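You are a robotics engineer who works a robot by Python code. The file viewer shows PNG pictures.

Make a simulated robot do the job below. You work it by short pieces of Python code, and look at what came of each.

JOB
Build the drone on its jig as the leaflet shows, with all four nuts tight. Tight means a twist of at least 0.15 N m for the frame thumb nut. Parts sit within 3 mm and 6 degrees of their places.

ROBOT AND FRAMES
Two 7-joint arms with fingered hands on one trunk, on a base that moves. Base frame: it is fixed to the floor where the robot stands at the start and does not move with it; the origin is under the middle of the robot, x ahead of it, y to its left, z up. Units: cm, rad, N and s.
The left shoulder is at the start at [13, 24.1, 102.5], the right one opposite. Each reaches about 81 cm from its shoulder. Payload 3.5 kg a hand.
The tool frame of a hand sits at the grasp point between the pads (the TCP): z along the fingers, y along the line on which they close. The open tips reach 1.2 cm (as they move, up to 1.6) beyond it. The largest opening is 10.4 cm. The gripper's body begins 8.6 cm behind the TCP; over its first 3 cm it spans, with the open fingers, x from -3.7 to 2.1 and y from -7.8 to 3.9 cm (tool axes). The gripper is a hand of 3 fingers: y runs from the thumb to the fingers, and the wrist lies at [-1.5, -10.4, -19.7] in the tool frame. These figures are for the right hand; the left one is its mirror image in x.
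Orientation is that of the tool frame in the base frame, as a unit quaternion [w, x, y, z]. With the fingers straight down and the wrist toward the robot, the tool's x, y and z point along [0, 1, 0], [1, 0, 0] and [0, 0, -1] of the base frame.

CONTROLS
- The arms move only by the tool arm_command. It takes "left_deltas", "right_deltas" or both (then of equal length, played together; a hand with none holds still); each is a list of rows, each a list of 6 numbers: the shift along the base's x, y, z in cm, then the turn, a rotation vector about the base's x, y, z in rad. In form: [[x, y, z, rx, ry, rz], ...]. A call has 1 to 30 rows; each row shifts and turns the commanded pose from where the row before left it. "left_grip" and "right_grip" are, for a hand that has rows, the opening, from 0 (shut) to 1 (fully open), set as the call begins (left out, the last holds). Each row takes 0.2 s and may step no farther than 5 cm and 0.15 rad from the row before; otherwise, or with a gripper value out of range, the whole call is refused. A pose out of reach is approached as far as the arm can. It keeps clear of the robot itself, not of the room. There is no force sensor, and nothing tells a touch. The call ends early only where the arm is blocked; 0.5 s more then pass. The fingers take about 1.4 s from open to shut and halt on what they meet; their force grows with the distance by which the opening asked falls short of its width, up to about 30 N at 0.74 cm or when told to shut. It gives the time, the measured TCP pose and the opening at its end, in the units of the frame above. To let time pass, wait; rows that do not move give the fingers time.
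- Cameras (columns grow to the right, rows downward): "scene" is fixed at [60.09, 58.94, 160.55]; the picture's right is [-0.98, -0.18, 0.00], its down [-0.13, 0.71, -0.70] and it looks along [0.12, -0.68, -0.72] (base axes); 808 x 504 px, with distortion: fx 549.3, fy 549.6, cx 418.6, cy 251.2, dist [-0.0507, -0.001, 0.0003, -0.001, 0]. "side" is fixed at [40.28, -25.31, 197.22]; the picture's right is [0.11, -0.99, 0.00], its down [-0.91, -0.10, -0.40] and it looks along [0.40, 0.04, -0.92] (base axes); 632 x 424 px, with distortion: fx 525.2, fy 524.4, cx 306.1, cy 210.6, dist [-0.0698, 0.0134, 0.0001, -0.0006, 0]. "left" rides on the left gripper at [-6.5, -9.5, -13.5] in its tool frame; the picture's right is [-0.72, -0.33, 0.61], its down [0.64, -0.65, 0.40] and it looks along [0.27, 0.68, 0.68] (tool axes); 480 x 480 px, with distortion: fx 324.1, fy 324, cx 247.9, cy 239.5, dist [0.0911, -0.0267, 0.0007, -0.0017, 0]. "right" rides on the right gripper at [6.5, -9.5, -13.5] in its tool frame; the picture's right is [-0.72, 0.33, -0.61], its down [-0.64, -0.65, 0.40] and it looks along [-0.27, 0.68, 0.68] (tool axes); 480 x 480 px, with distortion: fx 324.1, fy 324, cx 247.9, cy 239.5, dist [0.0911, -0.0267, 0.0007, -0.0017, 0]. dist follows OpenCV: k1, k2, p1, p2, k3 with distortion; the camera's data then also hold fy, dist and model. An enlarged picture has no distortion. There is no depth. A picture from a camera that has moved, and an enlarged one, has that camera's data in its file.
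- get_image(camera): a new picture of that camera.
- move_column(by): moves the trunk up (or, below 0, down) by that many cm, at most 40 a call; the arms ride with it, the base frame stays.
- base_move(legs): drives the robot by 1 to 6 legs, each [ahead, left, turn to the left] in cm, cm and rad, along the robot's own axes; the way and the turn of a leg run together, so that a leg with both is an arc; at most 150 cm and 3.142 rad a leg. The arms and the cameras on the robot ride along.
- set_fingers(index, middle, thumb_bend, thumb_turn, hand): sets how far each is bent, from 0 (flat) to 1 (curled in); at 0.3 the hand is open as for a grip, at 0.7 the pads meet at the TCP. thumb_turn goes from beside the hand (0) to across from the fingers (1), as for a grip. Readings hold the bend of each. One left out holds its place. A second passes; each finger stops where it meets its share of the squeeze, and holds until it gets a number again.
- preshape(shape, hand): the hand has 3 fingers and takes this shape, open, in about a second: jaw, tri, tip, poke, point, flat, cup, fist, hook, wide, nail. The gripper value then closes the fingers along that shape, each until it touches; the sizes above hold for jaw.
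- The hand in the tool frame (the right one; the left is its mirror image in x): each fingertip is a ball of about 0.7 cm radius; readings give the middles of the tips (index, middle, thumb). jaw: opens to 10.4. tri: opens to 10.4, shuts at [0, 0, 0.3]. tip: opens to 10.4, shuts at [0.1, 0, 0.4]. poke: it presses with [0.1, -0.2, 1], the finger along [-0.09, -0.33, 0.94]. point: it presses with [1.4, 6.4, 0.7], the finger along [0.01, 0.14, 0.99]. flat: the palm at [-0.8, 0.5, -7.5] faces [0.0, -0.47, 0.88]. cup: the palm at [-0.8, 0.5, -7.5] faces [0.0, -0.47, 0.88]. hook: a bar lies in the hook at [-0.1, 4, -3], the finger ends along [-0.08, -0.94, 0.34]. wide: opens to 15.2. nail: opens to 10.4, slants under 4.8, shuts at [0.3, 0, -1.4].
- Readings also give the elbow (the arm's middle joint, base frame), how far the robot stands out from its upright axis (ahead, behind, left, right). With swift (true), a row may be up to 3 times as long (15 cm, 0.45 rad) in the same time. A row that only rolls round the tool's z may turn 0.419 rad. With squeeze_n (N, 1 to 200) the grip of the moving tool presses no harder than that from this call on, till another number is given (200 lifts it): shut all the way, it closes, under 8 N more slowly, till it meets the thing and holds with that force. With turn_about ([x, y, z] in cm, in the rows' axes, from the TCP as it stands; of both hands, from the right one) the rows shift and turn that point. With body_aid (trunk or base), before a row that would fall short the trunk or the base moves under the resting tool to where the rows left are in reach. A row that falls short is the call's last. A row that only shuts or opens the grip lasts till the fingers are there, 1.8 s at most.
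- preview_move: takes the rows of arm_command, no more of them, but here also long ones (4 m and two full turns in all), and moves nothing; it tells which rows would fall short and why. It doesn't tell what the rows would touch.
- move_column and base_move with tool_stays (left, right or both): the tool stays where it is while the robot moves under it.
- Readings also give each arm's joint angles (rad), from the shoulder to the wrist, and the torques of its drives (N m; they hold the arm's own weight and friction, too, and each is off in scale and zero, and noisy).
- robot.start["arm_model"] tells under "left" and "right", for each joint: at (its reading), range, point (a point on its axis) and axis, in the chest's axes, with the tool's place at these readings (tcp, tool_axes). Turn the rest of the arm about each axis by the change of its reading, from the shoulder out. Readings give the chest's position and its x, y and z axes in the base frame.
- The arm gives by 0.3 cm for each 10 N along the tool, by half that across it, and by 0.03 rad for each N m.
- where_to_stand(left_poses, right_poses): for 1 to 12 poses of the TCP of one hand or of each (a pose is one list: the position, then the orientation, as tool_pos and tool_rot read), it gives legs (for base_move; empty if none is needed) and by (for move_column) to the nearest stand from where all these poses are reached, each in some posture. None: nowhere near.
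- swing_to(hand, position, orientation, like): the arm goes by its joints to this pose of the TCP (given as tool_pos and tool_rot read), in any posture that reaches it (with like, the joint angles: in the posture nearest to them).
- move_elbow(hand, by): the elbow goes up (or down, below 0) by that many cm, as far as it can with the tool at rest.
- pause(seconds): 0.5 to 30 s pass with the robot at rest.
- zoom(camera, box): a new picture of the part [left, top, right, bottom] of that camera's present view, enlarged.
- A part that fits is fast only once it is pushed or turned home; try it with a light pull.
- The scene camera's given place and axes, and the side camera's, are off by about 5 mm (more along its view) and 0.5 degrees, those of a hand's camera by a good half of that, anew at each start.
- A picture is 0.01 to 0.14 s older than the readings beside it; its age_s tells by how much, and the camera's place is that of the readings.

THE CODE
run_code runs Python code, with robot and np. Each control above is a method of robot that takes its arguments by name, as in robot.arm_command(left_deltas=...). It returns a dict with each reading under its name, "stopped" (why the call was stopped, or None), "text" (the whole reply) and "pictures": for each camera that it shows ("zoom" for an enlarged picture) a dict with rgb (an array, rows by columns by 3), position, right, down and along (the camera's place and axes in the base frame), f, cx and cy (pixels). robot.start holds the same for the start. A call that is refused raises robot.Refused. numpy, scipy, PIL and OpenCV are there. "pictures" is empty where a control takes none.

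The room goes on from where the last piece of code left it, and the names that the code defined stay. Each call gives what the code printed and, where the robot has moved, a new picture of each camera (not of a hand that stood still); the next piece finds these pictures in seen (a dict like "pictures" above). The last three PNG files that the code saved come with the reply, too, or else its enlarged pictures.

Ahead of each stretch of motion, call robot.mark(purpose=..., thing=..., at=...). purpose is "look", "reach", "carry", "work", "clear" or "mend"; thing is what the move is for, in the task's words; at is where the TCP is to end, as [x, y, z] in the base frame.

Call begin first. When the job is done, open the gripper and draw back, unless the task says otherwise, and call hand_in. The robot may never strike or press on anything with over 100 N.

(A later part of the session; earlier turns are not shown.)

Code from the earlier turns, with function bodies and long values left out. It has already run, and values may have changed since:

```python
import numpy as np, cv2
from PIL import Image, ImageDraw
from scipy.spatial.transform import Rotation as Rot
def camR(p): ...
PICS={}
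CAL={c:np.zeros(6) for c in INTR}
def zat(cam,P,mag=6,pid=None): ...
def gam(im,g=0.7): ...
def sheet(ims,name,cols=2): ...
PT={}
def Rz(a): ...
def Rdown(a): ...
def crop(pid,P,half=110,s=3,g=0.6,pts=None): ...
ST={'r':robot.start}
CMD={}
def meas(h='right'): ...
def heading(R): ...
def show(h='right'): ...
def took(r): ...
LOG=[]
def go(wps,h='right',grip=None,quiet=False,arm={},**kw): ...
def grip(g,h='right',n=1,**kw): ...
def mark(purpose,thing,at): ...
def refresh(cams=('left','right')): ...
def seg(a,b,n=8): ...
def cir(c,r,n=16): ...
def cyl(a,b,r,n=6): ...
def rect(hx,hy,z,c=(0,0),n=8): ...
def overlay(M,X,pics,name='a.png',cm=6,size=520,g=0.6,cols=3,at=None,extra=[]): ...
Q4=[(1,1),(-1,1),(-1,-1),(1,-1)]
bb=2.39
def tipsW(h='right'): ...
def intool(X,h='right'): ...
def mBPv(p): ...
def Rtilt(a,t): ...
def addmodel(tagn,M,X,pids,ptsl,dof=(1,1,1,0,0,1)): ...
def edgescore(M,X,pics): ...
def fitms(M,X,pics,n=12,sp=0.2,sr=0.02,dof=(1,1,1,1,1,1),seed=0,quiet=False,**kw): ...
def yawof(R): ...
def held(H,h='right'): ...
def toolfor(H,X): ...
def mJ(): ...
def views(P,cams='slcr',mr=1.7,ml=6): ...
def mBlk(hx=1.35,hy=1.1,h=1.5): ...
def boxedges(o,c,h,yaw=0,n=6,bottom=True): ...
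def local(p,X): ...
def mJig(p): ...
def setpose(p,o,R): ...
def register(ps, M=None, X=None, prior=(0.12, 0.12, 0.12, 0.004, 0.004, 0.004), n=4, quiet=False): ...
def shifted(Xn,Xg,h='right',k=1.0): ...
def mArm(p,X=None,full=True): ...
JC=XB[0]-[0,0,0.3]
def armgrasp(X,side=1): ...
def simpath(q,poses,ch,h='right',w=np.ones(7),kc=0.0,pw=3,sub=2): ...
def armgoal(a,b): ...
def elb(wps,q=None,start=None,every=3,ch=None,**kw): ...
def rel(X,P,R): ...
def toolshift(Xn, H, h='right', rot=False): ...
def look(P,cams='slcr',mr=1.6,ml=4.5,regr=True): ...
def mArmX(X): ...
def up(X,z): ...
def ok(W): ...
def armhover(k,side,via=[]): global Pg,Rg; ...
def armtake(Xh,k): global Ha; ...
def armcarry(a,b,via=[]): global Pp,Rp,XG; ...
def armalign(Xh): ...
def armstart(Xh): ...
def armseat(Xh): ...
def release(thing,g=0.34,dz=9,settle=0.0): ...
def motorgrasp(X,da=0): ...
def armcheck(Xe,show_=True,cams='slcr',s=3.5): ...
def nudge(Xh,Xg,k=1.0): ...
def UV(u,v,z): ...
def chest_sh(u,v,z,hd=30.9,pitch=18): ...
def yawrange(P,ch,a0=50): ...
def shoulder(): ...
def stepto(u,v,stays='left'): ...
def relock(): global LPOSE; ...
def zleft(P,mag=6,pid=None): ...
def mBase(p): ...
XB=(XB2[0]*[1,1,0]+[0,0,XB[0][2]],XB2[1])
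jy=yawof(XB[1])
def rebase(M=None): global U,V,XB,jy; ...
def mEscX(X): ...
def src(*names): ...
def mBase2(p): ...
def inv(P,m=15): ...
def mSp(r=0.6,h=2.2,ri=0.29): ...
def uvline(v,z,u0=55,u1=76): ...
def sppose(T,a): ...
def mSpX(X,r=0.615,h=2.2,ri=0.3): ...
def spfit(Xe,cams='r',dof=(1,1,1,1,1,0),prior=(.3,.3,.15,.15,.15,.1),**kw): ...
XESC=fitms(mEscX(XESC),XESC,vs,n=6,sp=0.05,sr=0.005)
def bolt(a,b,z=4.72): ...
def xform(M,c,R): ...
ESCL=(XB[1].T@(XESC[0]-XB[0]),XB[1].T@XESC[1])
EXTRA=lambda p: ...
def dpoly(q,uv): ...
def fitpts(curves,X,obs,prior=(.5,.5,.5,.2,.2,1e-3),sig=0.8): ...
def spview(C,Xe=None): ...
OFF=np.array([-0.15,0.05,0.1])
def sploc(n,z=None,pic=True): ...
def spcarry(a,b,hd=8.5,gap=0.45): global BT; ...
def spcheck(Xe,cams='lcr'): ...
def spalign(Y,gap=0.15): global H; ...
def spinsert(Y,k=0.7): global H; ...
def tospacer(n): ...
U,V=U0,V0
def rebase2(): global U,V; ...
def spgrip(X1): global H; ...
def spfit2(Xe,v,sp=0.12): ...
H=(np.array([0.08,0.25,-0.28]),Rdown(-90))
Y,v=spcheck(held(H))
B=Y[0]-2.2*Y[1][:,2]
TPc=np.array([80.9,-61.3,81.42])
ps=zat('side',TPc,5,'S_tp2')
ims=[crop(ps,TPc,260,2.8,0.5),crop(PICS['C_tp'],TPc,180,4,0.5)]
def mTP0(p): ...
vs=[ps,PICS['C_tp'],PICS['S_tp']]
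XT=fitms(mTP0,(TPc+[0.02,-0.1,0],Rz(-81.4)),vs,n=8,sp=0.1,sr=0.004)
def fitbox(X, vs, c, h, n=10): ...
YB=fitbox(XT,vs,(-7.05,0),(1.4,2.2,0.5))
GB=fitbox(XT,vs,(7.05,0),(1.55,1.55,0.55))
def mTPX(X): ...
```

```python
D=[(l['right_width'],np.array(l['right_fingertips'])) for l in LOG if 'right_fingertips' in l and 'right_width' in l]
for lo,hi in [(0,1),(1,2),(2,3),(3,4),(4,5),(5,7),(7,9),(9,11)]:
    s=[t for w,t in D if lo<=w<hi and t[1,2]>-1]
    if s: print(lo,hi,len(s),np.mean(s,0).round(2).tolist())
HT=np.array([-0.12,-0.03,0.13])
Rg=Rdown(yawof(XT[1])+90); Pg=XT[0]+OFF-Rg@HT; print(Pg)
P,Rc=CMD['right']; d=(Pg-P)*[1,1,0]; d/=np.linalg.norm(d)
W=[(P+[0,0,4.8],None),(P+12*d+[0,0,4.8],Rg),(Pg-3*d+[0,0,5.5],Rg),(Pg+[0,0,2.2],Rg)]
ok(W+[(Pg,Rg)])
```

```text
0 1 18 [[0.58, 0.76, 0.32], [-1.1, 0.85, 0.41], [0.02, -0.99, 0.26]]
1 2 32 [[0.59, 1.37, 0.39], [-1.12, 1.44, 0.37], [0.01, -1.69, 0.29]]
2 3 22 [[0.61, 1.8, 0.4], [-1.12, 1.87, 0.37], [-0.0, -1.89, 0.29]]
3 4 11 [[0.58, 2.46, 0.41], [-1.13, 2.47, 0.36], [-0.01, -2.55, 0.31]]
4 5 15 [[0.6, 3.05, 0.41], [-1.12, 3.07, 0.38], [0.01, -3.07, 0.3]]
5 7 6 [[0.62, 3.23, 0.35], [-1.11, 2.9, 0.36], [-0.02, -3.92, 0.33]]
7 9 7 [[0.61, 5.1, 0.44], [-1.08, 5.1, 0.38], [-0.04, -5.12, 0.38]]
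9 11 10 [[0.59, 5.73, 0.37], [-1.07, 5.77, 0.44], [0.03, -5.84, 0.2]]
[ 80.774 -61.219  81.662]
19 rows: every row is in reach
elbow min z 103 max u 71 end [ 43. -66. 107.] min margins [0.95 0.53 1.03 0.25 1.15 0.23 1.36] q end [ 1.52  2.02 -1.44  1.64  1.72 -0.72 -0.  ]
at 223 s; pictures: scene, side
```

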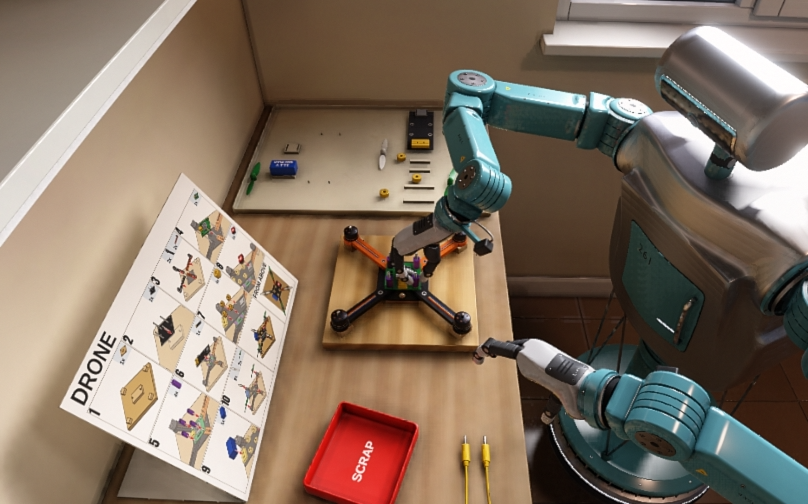

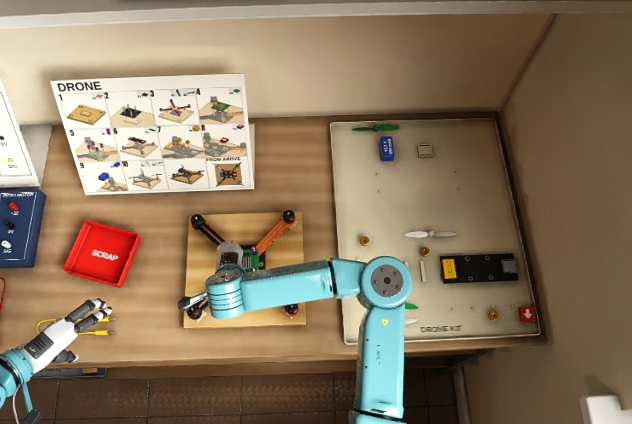

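```python
mark('clear','spacer',P+[0,0,4]); grip(0.21,squeeze_n=12); go([(P+[0,0,4],None)],step=3)
mark('reach','top plate',Pg)
W=[(P+8*d+[0,0,5.5],Rg),(Pg-3*d+[0,0,6],Rg),(Pg+[0,0,2.2],Rg)]
go(W,grip=0.78)
def mSpacers(p):
    M=[]
    for a,b in Q4: M+=[cyl((a*bb,b*bb,1.2),(a*bb,b*bb,3.2),0.63,8),cir((a*bb,b*bb,3.28),0.63,12)]
    return M
BZ0=3.5; EXTRA=lambda p:[m for m in xform(mEscX(XESC)(p),*ESCL) if m[0]!='c']+mSpacers(p)
rebase2()
refresh(); vs=views(XT[0],'cr',mr=1.0)
X1=fitms(mTPX(XT),(XT[0]+OFF,XT[1]),vs[1:],dof=(1,1,0,0,0,1),n=10,sp=0.2); print(intool(X1)[0],X1[0]-XT[0],heading(meas()[1])-yawof(X1[1]))
overlay(mTPX(X1),X1,vs,cm=10,size=750,g=0.5)
vs=views(JC+[0,0,2],'lc'); overlay(mBase,XB,vs,name='b.png',cm=6,size=600,at=JC+[0,0,2])
```

```text
t 224.0 right [72.16 -5.72 86.86] a 8.8 z [ 0.  0. -1.] w 2.2 | meas-cmd [-0.052 -0.065  0.085] [0.   0.   4.54] | elbow [67.11, -36.34, 105.45] q [1.997, 0.63, -1.576, 1.955, 1.037, -1.672, 1.667] 
  tips [[0.59, 1.81, 0.5], [-1.16, 1.78, 0.34], [0.07, -1.85, 0.22]] [0.62, 0.62, 0.62, 1.0]
t 225.0 right [72.   -5.71 90.83] a 8.8 z [ 0.  0. -1.] w 2.29 | meas-cmd [-0.212 -0.055  0.055] [0.   0.   4.54] | elbow [67.17, -36.1, 107.45] q [2.056, 0.621, -1.515, 1.929, 1.11, -1.726, 1.618] 
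t 228.7 right [ 80.78 -61.2   83.8 ] a 8.8 z [-0.002  0.001 -1.   ] w 8.05 | meas-cmd [ 0.006  0.019 -0.062] [1.303 1.517 1.462] | elbow [43.0, -65.86, 100.07] q [2.1, 2.018, -1.637, 1.642, 1.484, -1.061, 0.007] 
fit [74.987 -7.566 83.541] yaw -81.36 z [0. 0. 1.] inl [(332, 391), (293, 371)] sd [0.003 0.004 0.001]
reg left [ 0.026 -0.22  -0.075] [-5.431 -1.052 -2.937] score 0.147
fit [ 80.943 -61.485  81.532] yaw -81.37 z [-0.003 -0.001  1.   ] inl [(151, 159)] sd [0.012 0.01  0.002]
[-0.31   0.121  2.267] [ 0.031 -0.093  0.1  ] 90.13427172478717
at 229 s; pictures: scene, right, side, a.png, b.png
```

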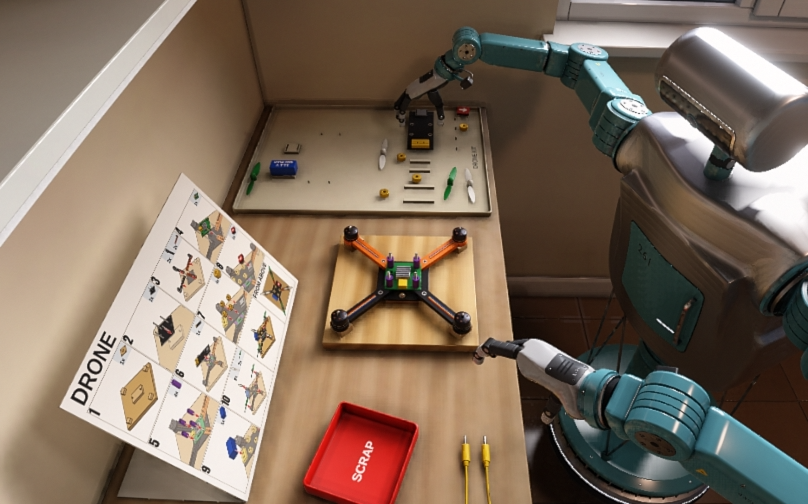

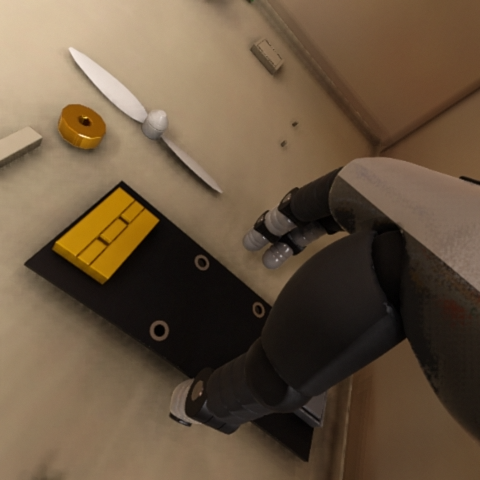

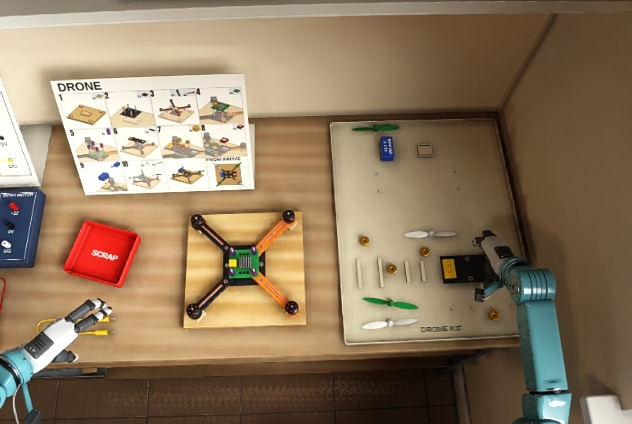

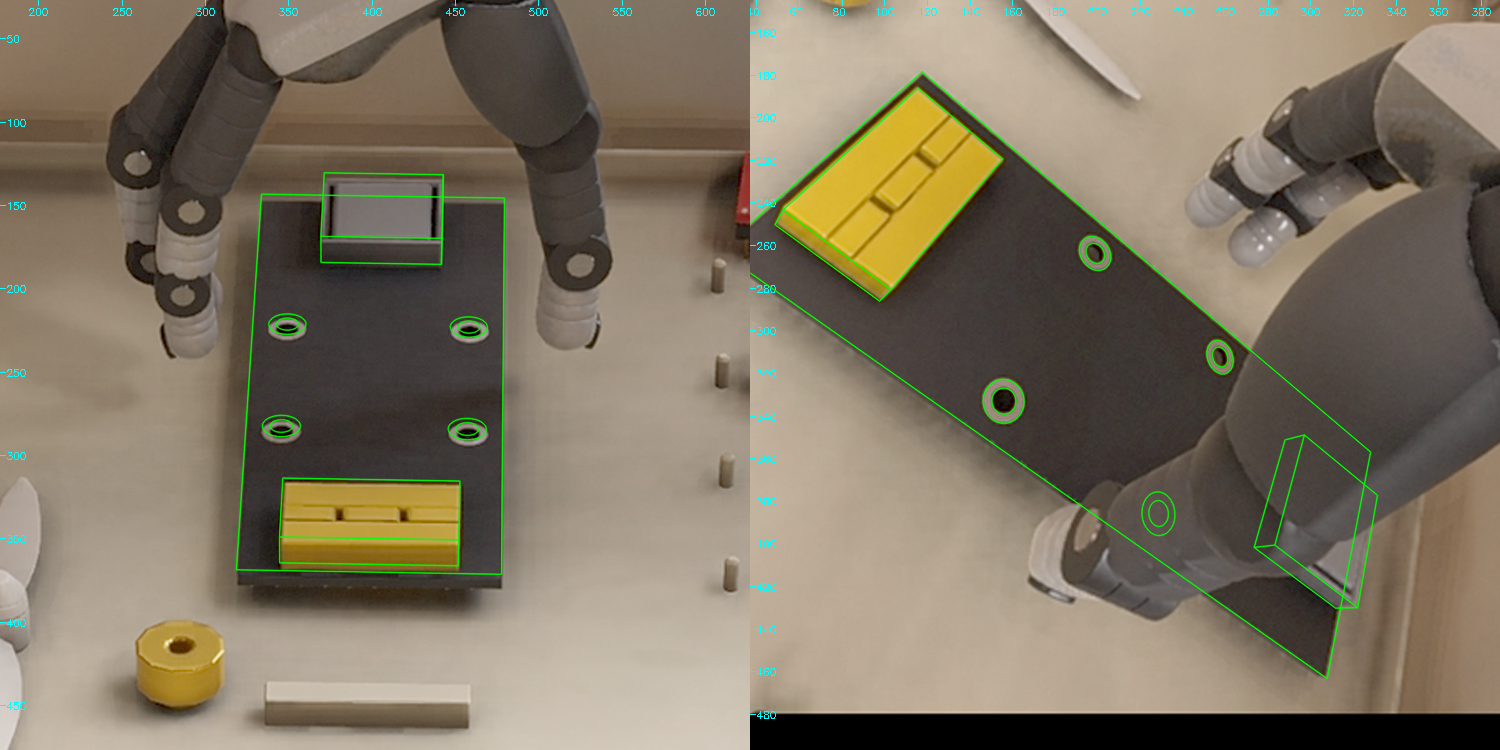

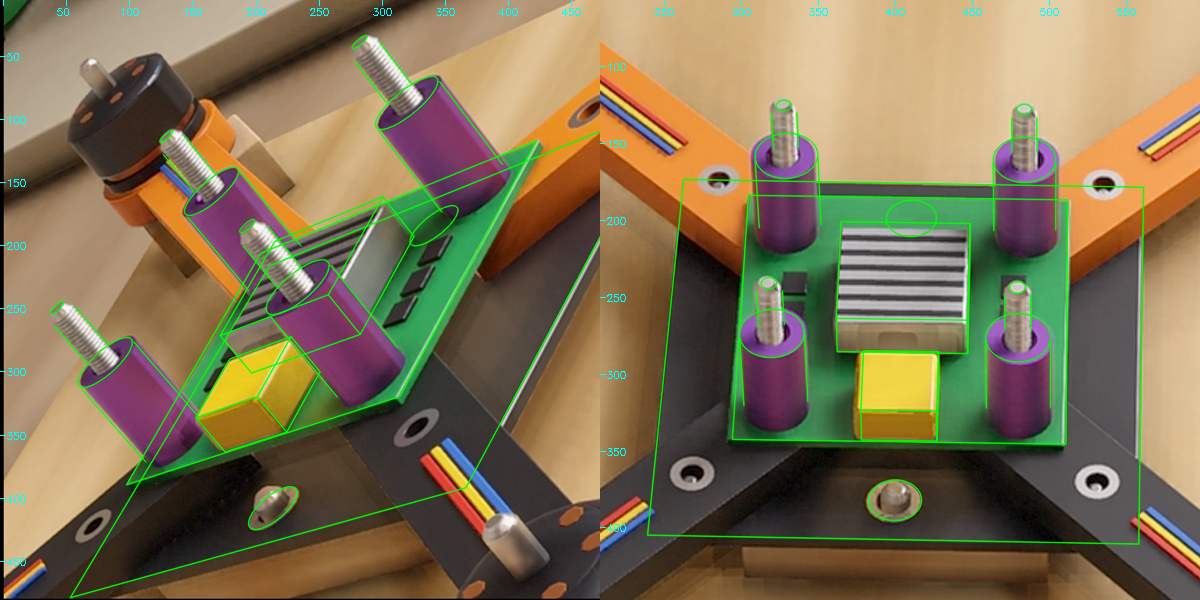

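```python
Pg,Rg=toolshift(X1,HT+[0,0,-0.03]); go([(Pg,None)],step=2); r=grip(0.0,squeeze_n=14)
refresh(); vs=views(XT[0],'cr',mr=1.0)
X2=fitms(mTPX(XT),X1,vs[1:],n=10,sp=0.1,sr=0.01,prior=(.3,.3,.1,.1,.1,.1)); print(intool(X2)[0],tipsW())
vs=[zat('scene',XT[0],6),zat('right',XT[0],1.3)]
overlay(mTPX(X2),X2,vs,cm=6.5,size=750,g=0.5)
```

```text
t 229.6 right [ 80.99 -61.23  81.64] a 8.8 z [ 0.  0. -1.] w 8.05 | meas-cmd [ 0.042  0.151 -0.054] [0.    0.    1.462] | elbow [42.81, -65.84, 99.82] q [2.091, 2.018, -1.702, 1.634, 1.485, -0.986, 0.002] 
t 230.9 right [ 80.99 -61.22  81.67] a 8.8 z [ 0.  0. -1.] w 6.21 | meas-cmd [ 0.042  0.161 -0.024] [0.    0.    1.462] | elbow [42.81, -65.84, 99.82] q [2.091, 2.019, -1.7, 1.634, 1.485, -0.986, 0.002] 
  tips [[0.6, 3.79, 0.41], [-1.1, 3.8, 0.44], [0.0, -3.81, 0.27]] [0.46, 0.46, 0.46, 0.99]
fit [ 80.981 -61.468  81.371] yaw -81.10 z [-0.003 -0.     1.   ] inl [(136, 146)] sd [0.02  0.009 0.025 0.004 0.006 0.003]
[-0.244 -0.046  0.299] [[ 84.644 -60.05   81.26 ]
 [ 84.913 -61.728  81.23 ]
 [ 77.224 -61.8    81.4  ]]
at 231 s; pictures: scene, right, side, a.png
```

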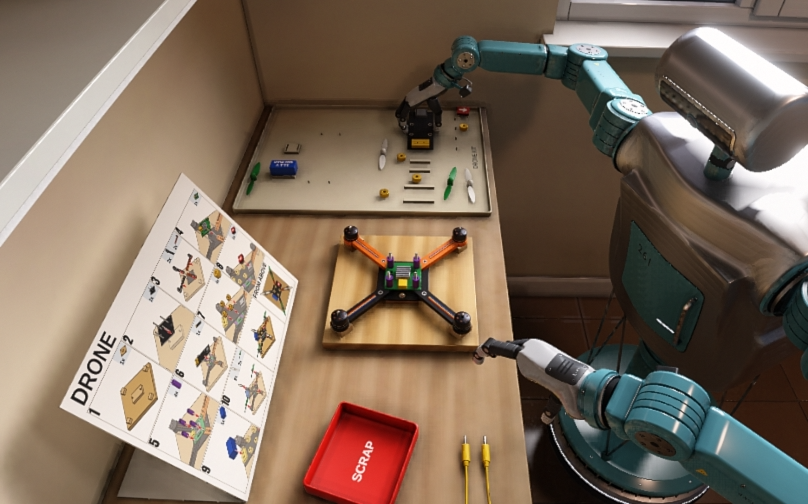

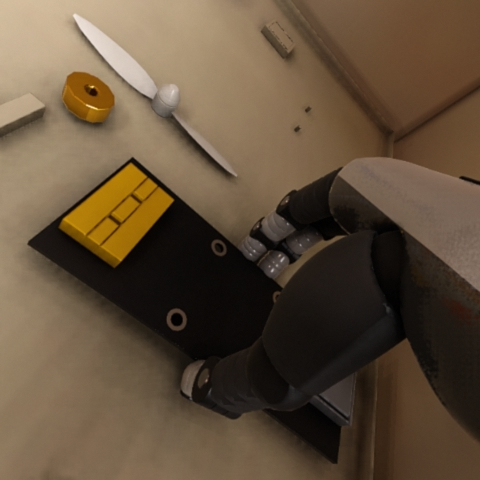

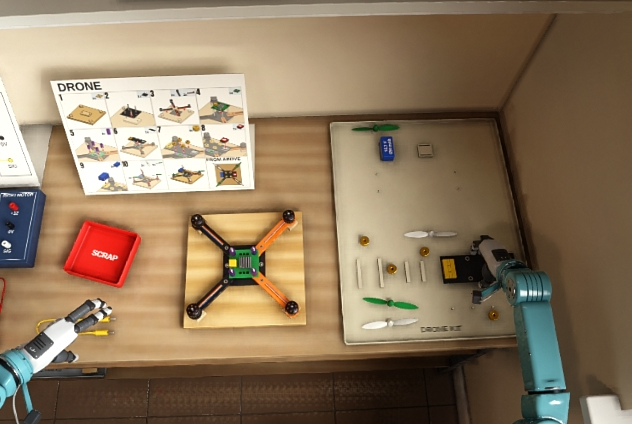

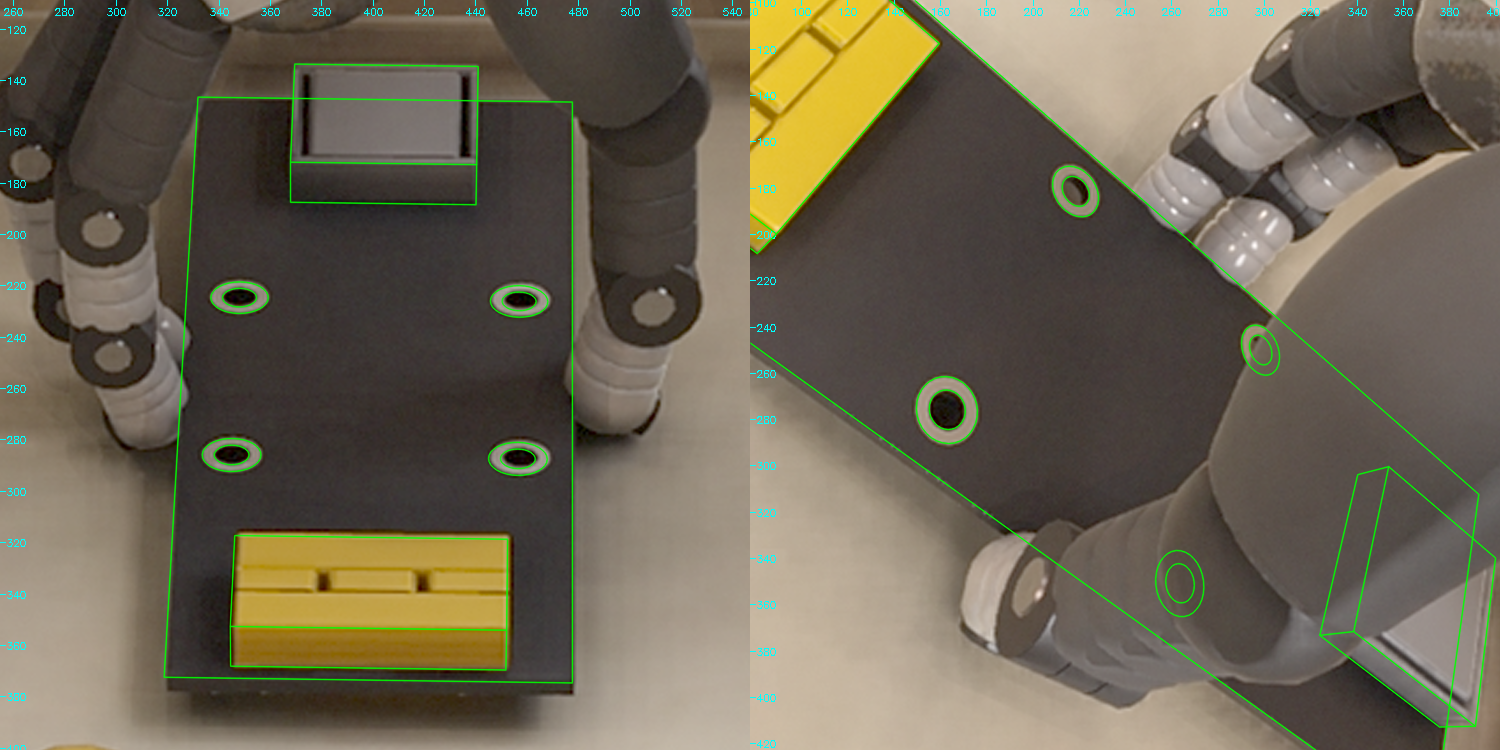

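```python
H=intool(X2); H0=H; P,Rc=CMD['right']
mark('carry','top plate',XB[0]+[0,0,3.9])
go([(P+[0,0,2.5],None)],step=1.5)
refresh(); Xe=held(H); vs=views(Xe[0],'cr',mr=1.0)
X2=fitms(mTPX(Xe),Xe,vs[1:],n=10,sp=0.1,sr=0.02,prior=(.3,.3,.3,.1,.1,.1)); H=intool(X2); print(H[0],Rot.from_matrix(H[1]@H0[1].T).as_rotvec(),ST['r']['right_fingertips'])
overlay(mTPX(X2),X2,vs,cm=9,size=750,g=0.5)
```

```text
t 232.1 right [ 80.92 -61.45  84.21] a 8.8 z [ 0.  0. -1.] w 6.02 | meas-cmd [-0.028 -0.069  0.016] [0.    0.    1.462] | elbow [43.36, -65.77, 100.07] q [2.14, 2.009, -1.66, 1.627, 1.47, -1.079, -0.003] 
fit [ 81.053 -61.48   83.818] yaw -81.84 z [-0.003 -0.01   1.   ] inl [(127, 140)] sd [0.02  0.009 0.025 0.003 0.006 0.003]
[-0.05   0.127  0.392] [-0.001  0.01   0.013] [[0.6, 3.79, 0.41], [-1.1, 3.8, 0.44], [0.0, -3.81, 0.27]]
at 232 s; pictures: scene, right, side, a.png
```

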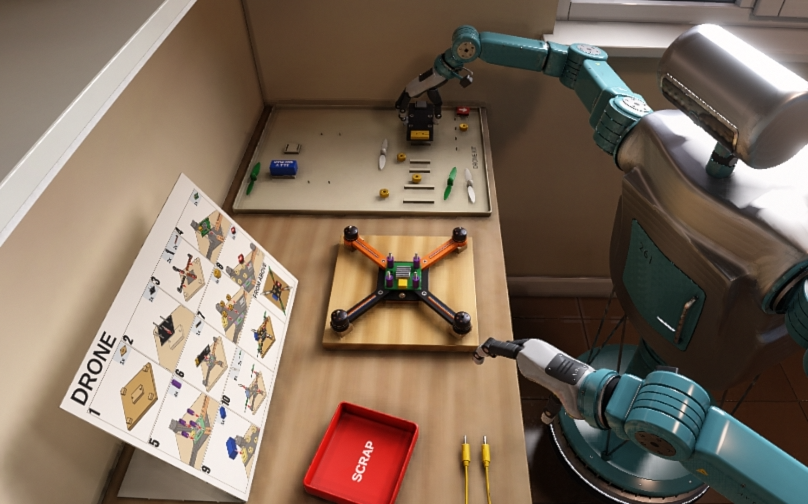

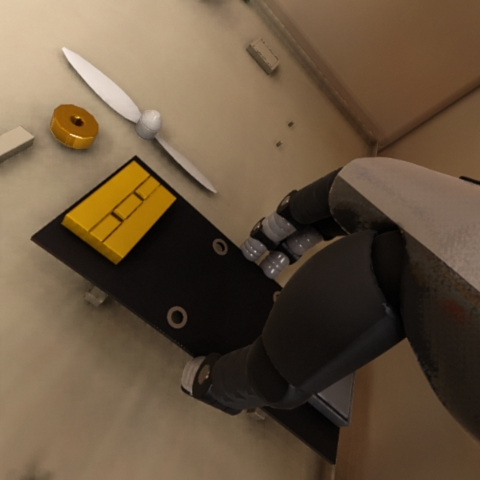

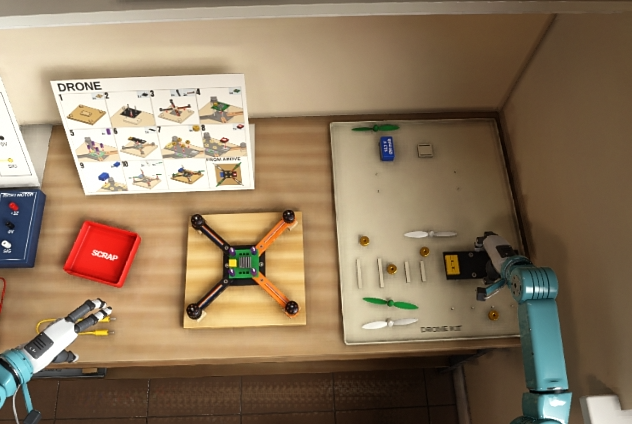

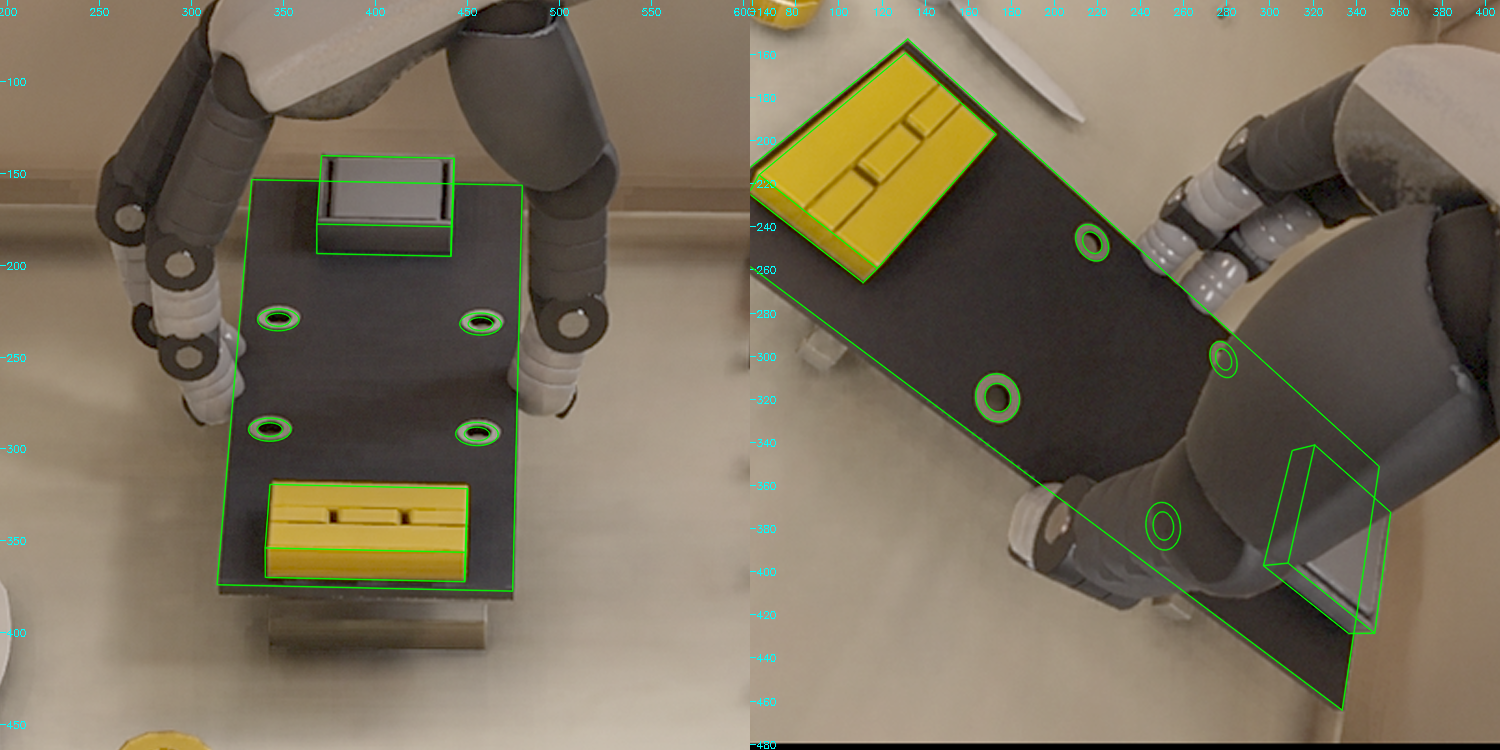

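```python
MR=np.array([[-0.72,0.33,-0.61],[-0.64,-0.65,0.40],[-0.27,0.68,0.68]]).T; u_,s_,vt=np.linalg.svd(MR); MR=u_@vt; MO=np.array([6.5,-9.5,-13.5])
p=vs[1]; print(p['position'],camR(p).T.round(3))
pm,Rm=meas(); print(Rm.T@(np.array(p['position'])-pm),(Rm.T@camR(p)).T.round(3))
print(CAL['right'])
for l in LOG[-4:]: print(l['time_s'],l['right_tool_pos'],l['right_fingertips'])
C=X2[0]
ims=[crop(vs[0],C+3.5*V,50,7,0.5),crop(vs[0],C-3.5*V,50,7,0.5)]; sheet(ims,'a.png')
```

```text
[ 70.67 -56.43  97.58] [[ 0.434 -0.661  0.612]
 [-0.547 -0.733 -0.404]
 [ 0.716 -0.159 -0.679]]
[  6.522  -9.366 -13.37 ] [[-0.719  0.328 -0.612]
 [-0.642 -0.652  0.404]
 [-0.267  0.684  0.679]]
[ 0.145  0.085  0.548  0.    -0.003 -0.004]
228.7 [80.78, -61.2, 83.8] [[0.6, 4.75, 0.35], [-1.13, 4.72, 0.37], [0.01, -4.76, 0.23]]
229.6 [80.99, -61.23, 81.64] [[0.6, 4.75, 0.35], [-1.13, 4.72, 0.37], [0.01, -4.76, 0.23]]
230.9 [80.99, -61.22, 81.67] [[0.6, 3.79, 0.41], [-1.1, 3.8, 0.44], [0.0, -3.81, 0.27]]
232.1 [80.92, -61.45, 84.21] [[0.6, 3.79, 0.41], [-1.1, 3.8, 0.44], [0.0, -3.81, 0.27]]
at 232 s; pictures: a.png
```

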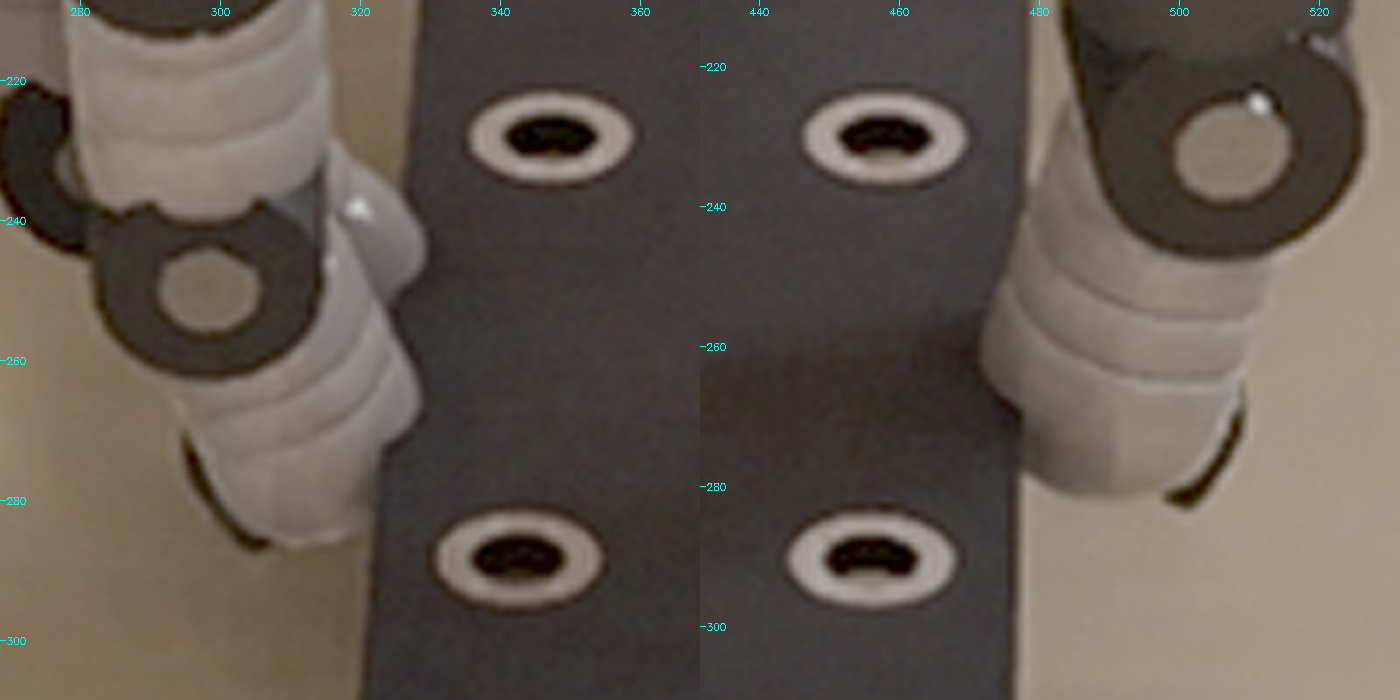

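```python
def meas2(p):
    # tool pose from the data of a right-camera picture
    R=camR(p)@np.array([[-0.719,0.328,-0.612],[-0.642,-0.652,0.404],[-0.267,0.684,0.679]]); u_,s_,vt=np.linalg.svd(R); R=u_@vt
    return np.array(p['position'],float)-R@MO,R
def intool2(X,p): c,R=meas2(p); return R.T@(X[0]-c),R.T@X[1]
Ha=intool2(X2,vs[1]); pa=vs[1]
took(robot.arm_command(right_deltas=[[0,0,0.1,0,0,0]]*3,squeeze_n=9)); CMD['right']=(CMD['right'][0]+[0,0,0.3],CMD['right'][1]); show()
refresh(); Xe=held(H); vs=views(Xe[0],'cr',mr=1.0)
X3=fitms(mTPX(Xe),Xe,vs[1:],n=10,sp=0.1,sr=0.02,prior=(.3,.3,.3,.1,.1,.1)); Hb=intool2(X3,vs[1]); print(Ha[0],Hb[0],Rot.from_matrix(Hb[1]@Ha[1].T).as_rotvec(),ST['r']['right_fingertips'],meas2(vs[1])[0]-CMD['right'][0])
a=cv2.cvtColor(pa['rgb'],cv2.COLOR_RGB2GRAY); b=cv2.cvtColor(vs[1]['rgb'],cv2.COLOR_RGB2GRAY)
im=np.dstack([a,b,b]); Image.fromarray(cv2.resize(gam(im,0.5)[140:480,20:380],None,fx=3,fy=3,interpolation=cv2.INTER_CUBIC)).save('a.png')
```

```text
t 233.2 right [ 81.   -61.47  84.58] a 8.8 z [ 0.  0. -1.] w 6.11 | meas-cmd [ 0.052 -0.089  0.086] [0.    0.    1.462] | elbow [42.84, -66.16, 100.22] q [2.138, 2.007, -1.646, 1.625, 1.471, -1.091, -0.002] 
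fit [ 80.98  -61.532  84.379] yaw -81.56 z [-0.006 -0.012  1.   ] inl [(131, 142)] sd [0.02  0.009 0.025 0.003 0.006 0.003]
[-0.075 -0.003  0.257] [-0.077 -0.046  0.256] [-0.002  0.001 -0.007] [[0.6, 3.79, 0.41], [-1.1, 3.8, 0.44], [-0.05, -3.94, 0.24]] [ 0.066 -0.068  0.142]
at 233 s; pictures: scene, right, side, a.png
```

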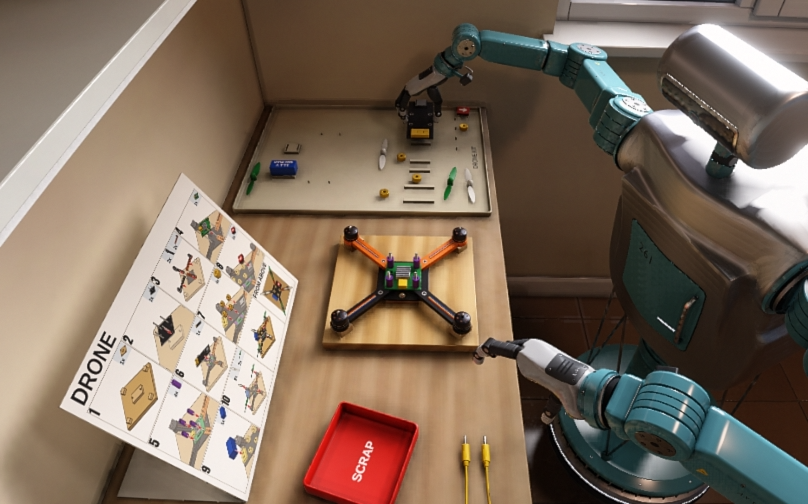

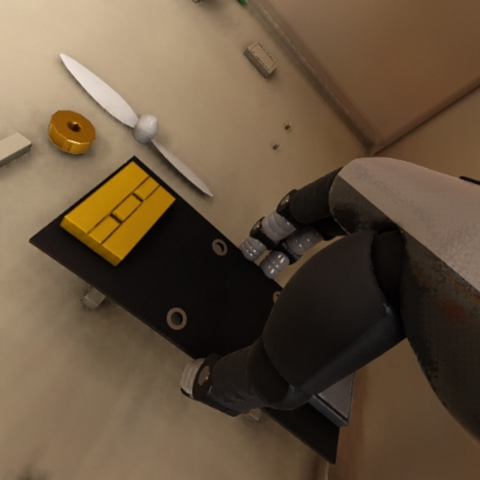

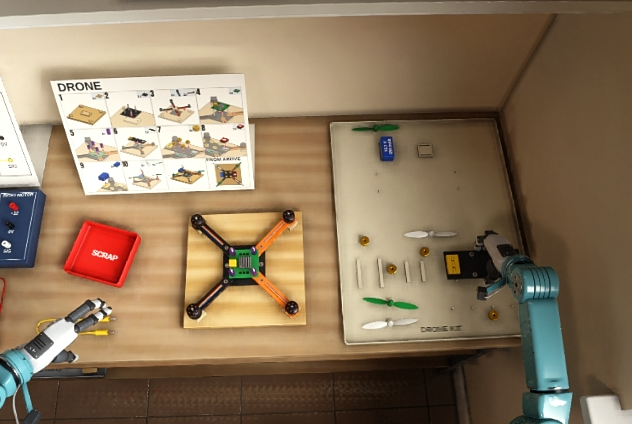

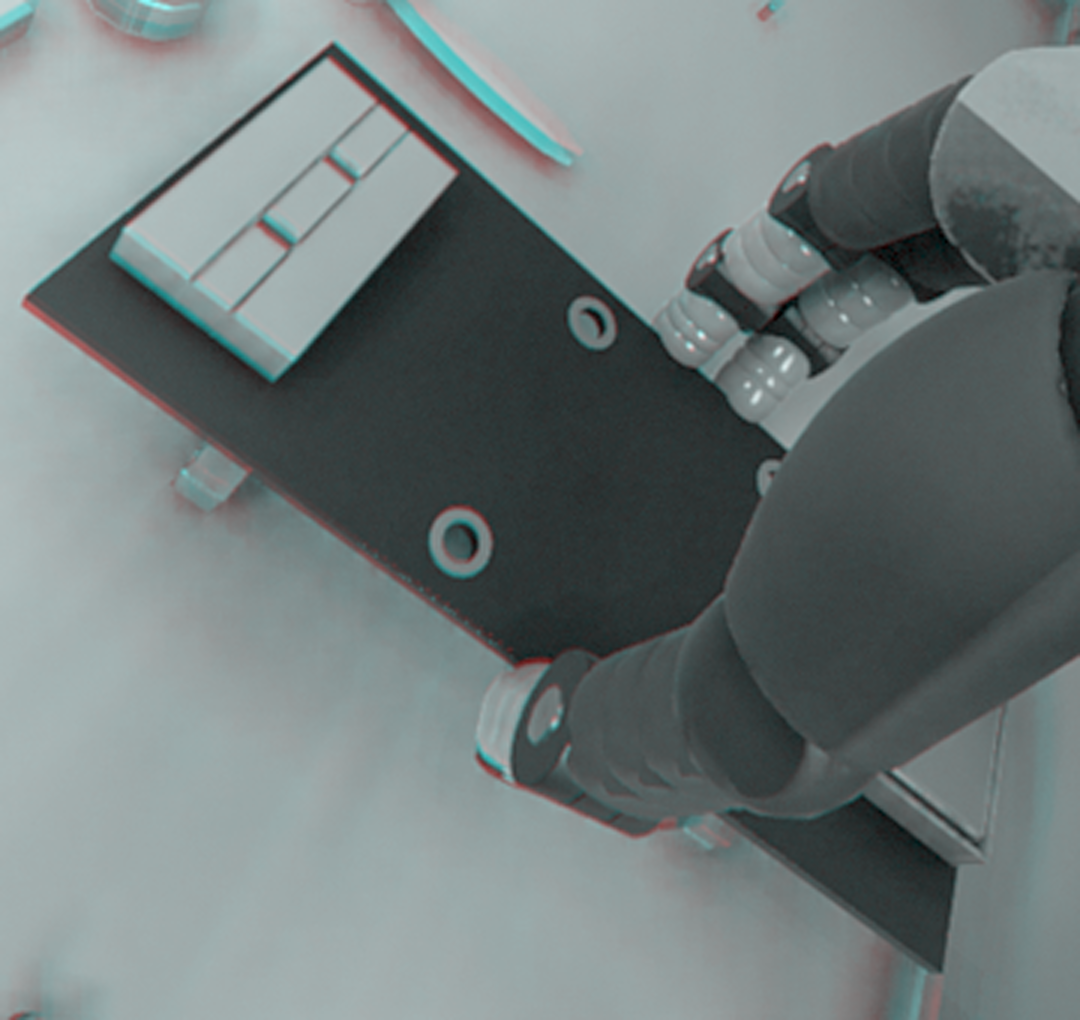

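```python
H=Hb; XG=(XB[0]+[0,0,3.58],Rz(jy))
Pt,Rt=toolfor(H,up(XG,1.14+0.3+0.45)); Pt=Pt+OFF; P,Rc=CMD['right']; print(Pt,Rot.from_matrix(Rt@Rc.T).as_rotvec())
W=[(P+[-0.5,6,4],None),(Pt+16*U+[0,0,1.6],Rt),(Pt+1.5*U+[0,0,1.2],Rt),(Pt,Rt)]
def tpcheck(Xe,cams='lcr'):
    v=look(Xe[0],cams,mr=1.0,ml=3.5); vs=list(v.values())
    Xh=fitms(mTPX(Xe),Xe,vs,n=14,sp=0.12,sr=0.01,prior=(.3,.3,.3,.1,.1,.1)); print('err',Xh[0]-XG[0],'yaw',round(yawof(Xh[1])-yawof(XG[1]),2),'in tool',intool2(Xh,v['r'])[0] if 'r' in v else '')
    overlay(mTPX(Xh),Xh,vs,cm=7,size=620,cols=3,g=0.5,extra=[(mBase,XB)]); return Xh,v
if ok(W):
    go(W); Xh,v=tpcheck(up(held(H),-0.1))
```

```text
[74.872 -7.43  89.366] [-0.011  0.005  0.003]
16 rows: every row is in reach
elbow min z 99 max u 72 end [ 67. -36.  99.] min margins [0.88 0.56 0.96 0.33 1.39 0.12 1.63] q end [ 1.7   0.62 -1.14  1.89  0.86 -1.89  1.37]
t 236.9 right [74.82 -7.32 89.54] a 9.1 z [-0.005 -0.015 -1.   ] w 6.22 | meas-cmd [-0.052  0.11   0.174] [-3.259  0.017  3.847] | elbow [67.22, -38.11, 106.44] q [2.049, 0.684, -1.538, 1.895, 1.091, -1.667, 1.534] 
reg left [-0.091  0.085  0.056] [ 1.01  -3.96   1.131] score 0.112
reg right [ 0.004 -0.119 -0.091] [5.557 3.203 7.839] score 0.043
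fit [75.034 -7.406 89.157] yaw -81.61 z [-0.002  0.03   1.   ] inl [(172, 195), (179, 193), (131, 144)] sd [0.006 0.007 0.006 0.001 0.002 0.001]
err [0.047 0.16  2.036] yaw -0.26 in tool [-0.169 -0.101  0.242]
at 237 s; pictures: scene, right, side, a.png
```

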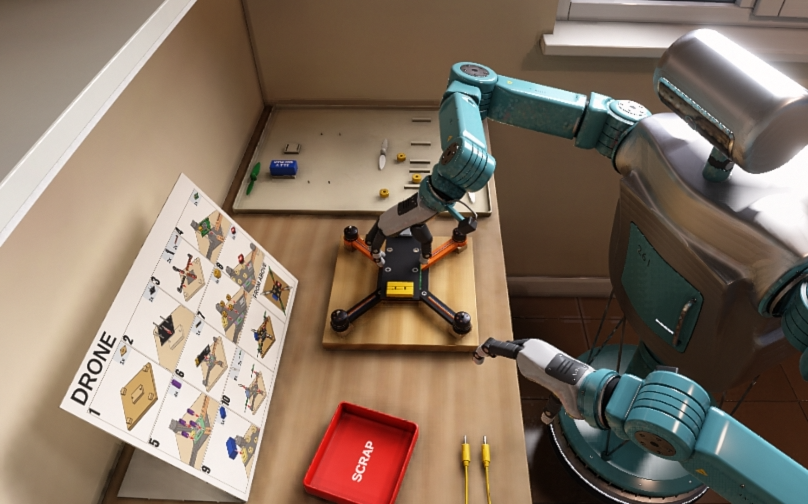

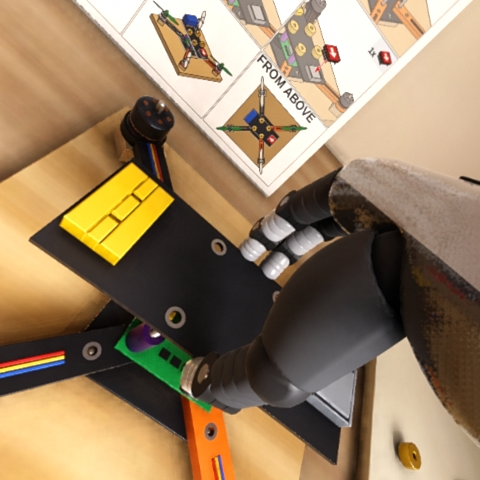

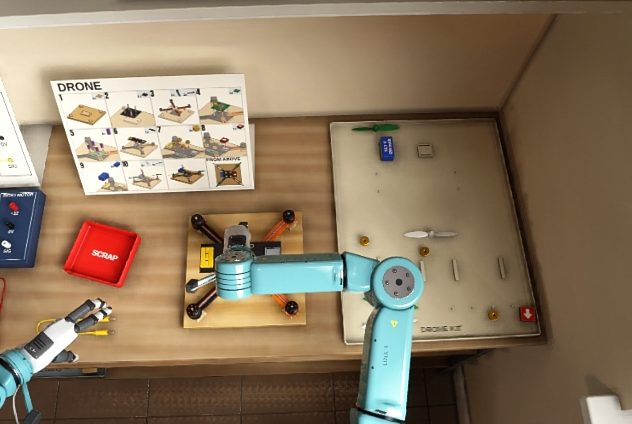

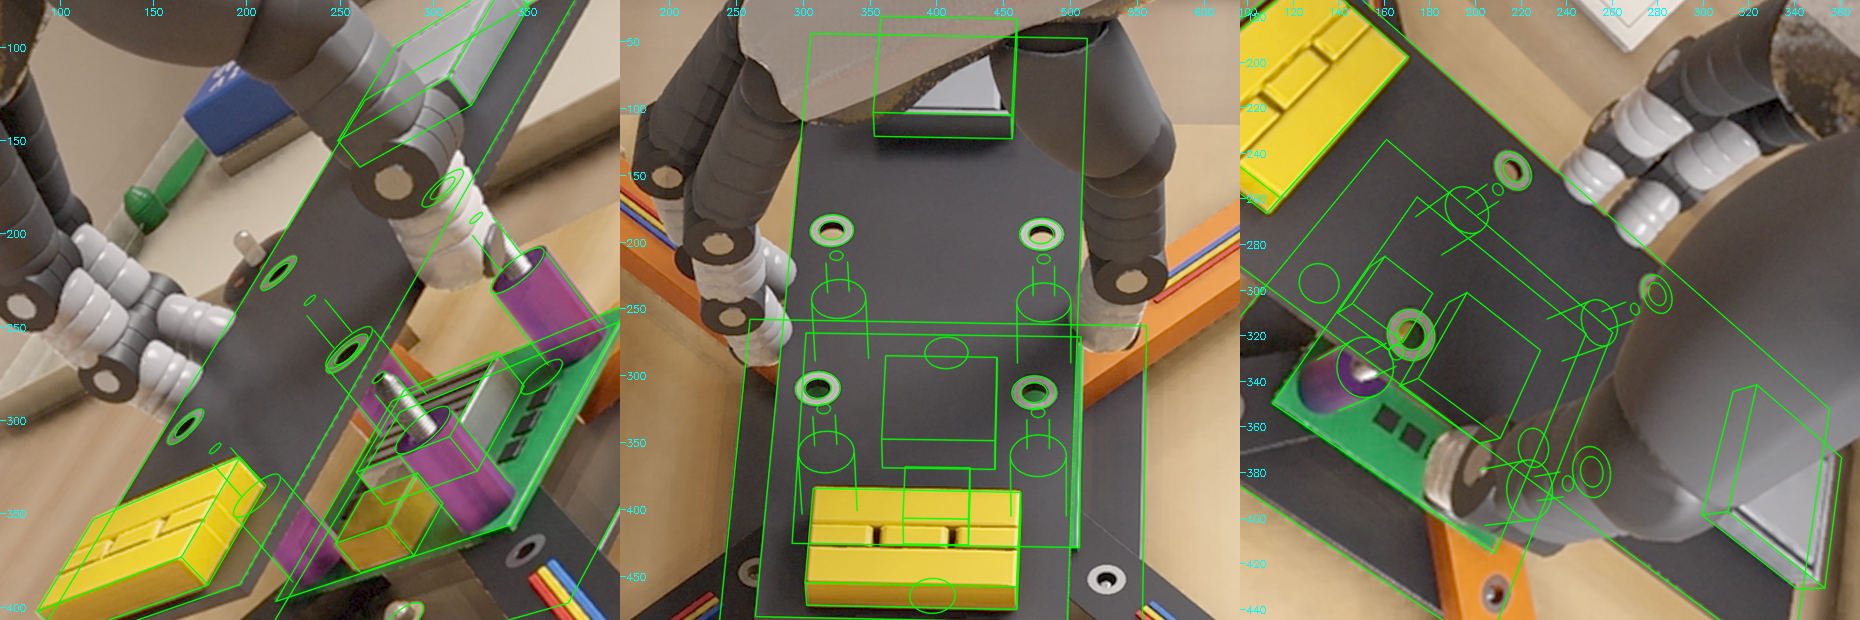

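```python
def mLowL(p):
    M=[]
    for a,b in [(-1,-1),(1,-1)]: M+=[cyl((a*bb,b*bb,1.2),(a*bb,b*bb,3.2),0.63,10),cir((a*bb,b*bb,3.28),0.63,14),cyl((a*bb,b*bb,3.4),(a*bb,b*bb,4.3),0.25,8)]
    M+=xform([seg((3.27,3.27,0),(-3.27,3.27,0),14),seg((3.27,3.27,0),(3.27,-3.27,0),14)]+boxedges(local(p,XESC),(2.47,0,0.45),(0.77,0.74,0.45),0,4),*ESCL)
    M+=[seg((-4.8,-4.8,0),(4.8,-4.8,0),12),cir((-3.8,0,0),0.52)]
    return M
def tpcheck(Xe,reg=True):
    refresh(); v={'s':zat('side',Xe[0],5),'l':zleft(Xe[0],3.5),'c':zat('scene',Xe[0],5)}
    if reg: lb=zleft(JC+[0,0,2.5],5); register([v['l'],lb],mLowL,XB,prior=(.08,.08,.08,.001,.001,.001),quiet=False)
    vs=list(v.values())
    Xh=fitms(mTPX(Xe),Xe,vs,n=14,sp=0.1,sr=0.01,prior=(.3,.3,.3,.1,.1,.1)); print('err',Xh[0]-XG[0],'yaw',round(yawof(Xh[1])-yawof(XG[1]),2))
    overlay(mTPX(Xh),Xh,vs,cm=9,size=620,cols=3,g=0.5,extra=[(mLowL,XB)]); return Xh,v
Xh,v=tpcheck(Xh); Y=fitms(mTPX(Xh),Xh,[v['s'],v['c']],n=6,sp=0.05,sr=0.005); print(Y[0]-XG[0])
```

```text
reg left [ 0.16  -0.1   -0.071] [0.388 1.873 3.658] score 0.162
fit [75.014 -7.371 89.167] yaw -81.66 z [0.003 0.029 1.   ] inl [(137, 158), (158, 189), (180, 191)] sd [0.006 0.006 0.006 0.001 0.002 0.001]
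err [0.027 0.195 2.046] yaw -0.3
fit [75.009 -7.363 89.198] yaw -81.72 z [0.001 0.027 1.   ] inl [(139, 153), (189, 193)] sd [0.006 0.007 0.011 0.002 0.004 0.001]
[0.022 0.204 2.077]
at 237 s; pictures: a.png
```

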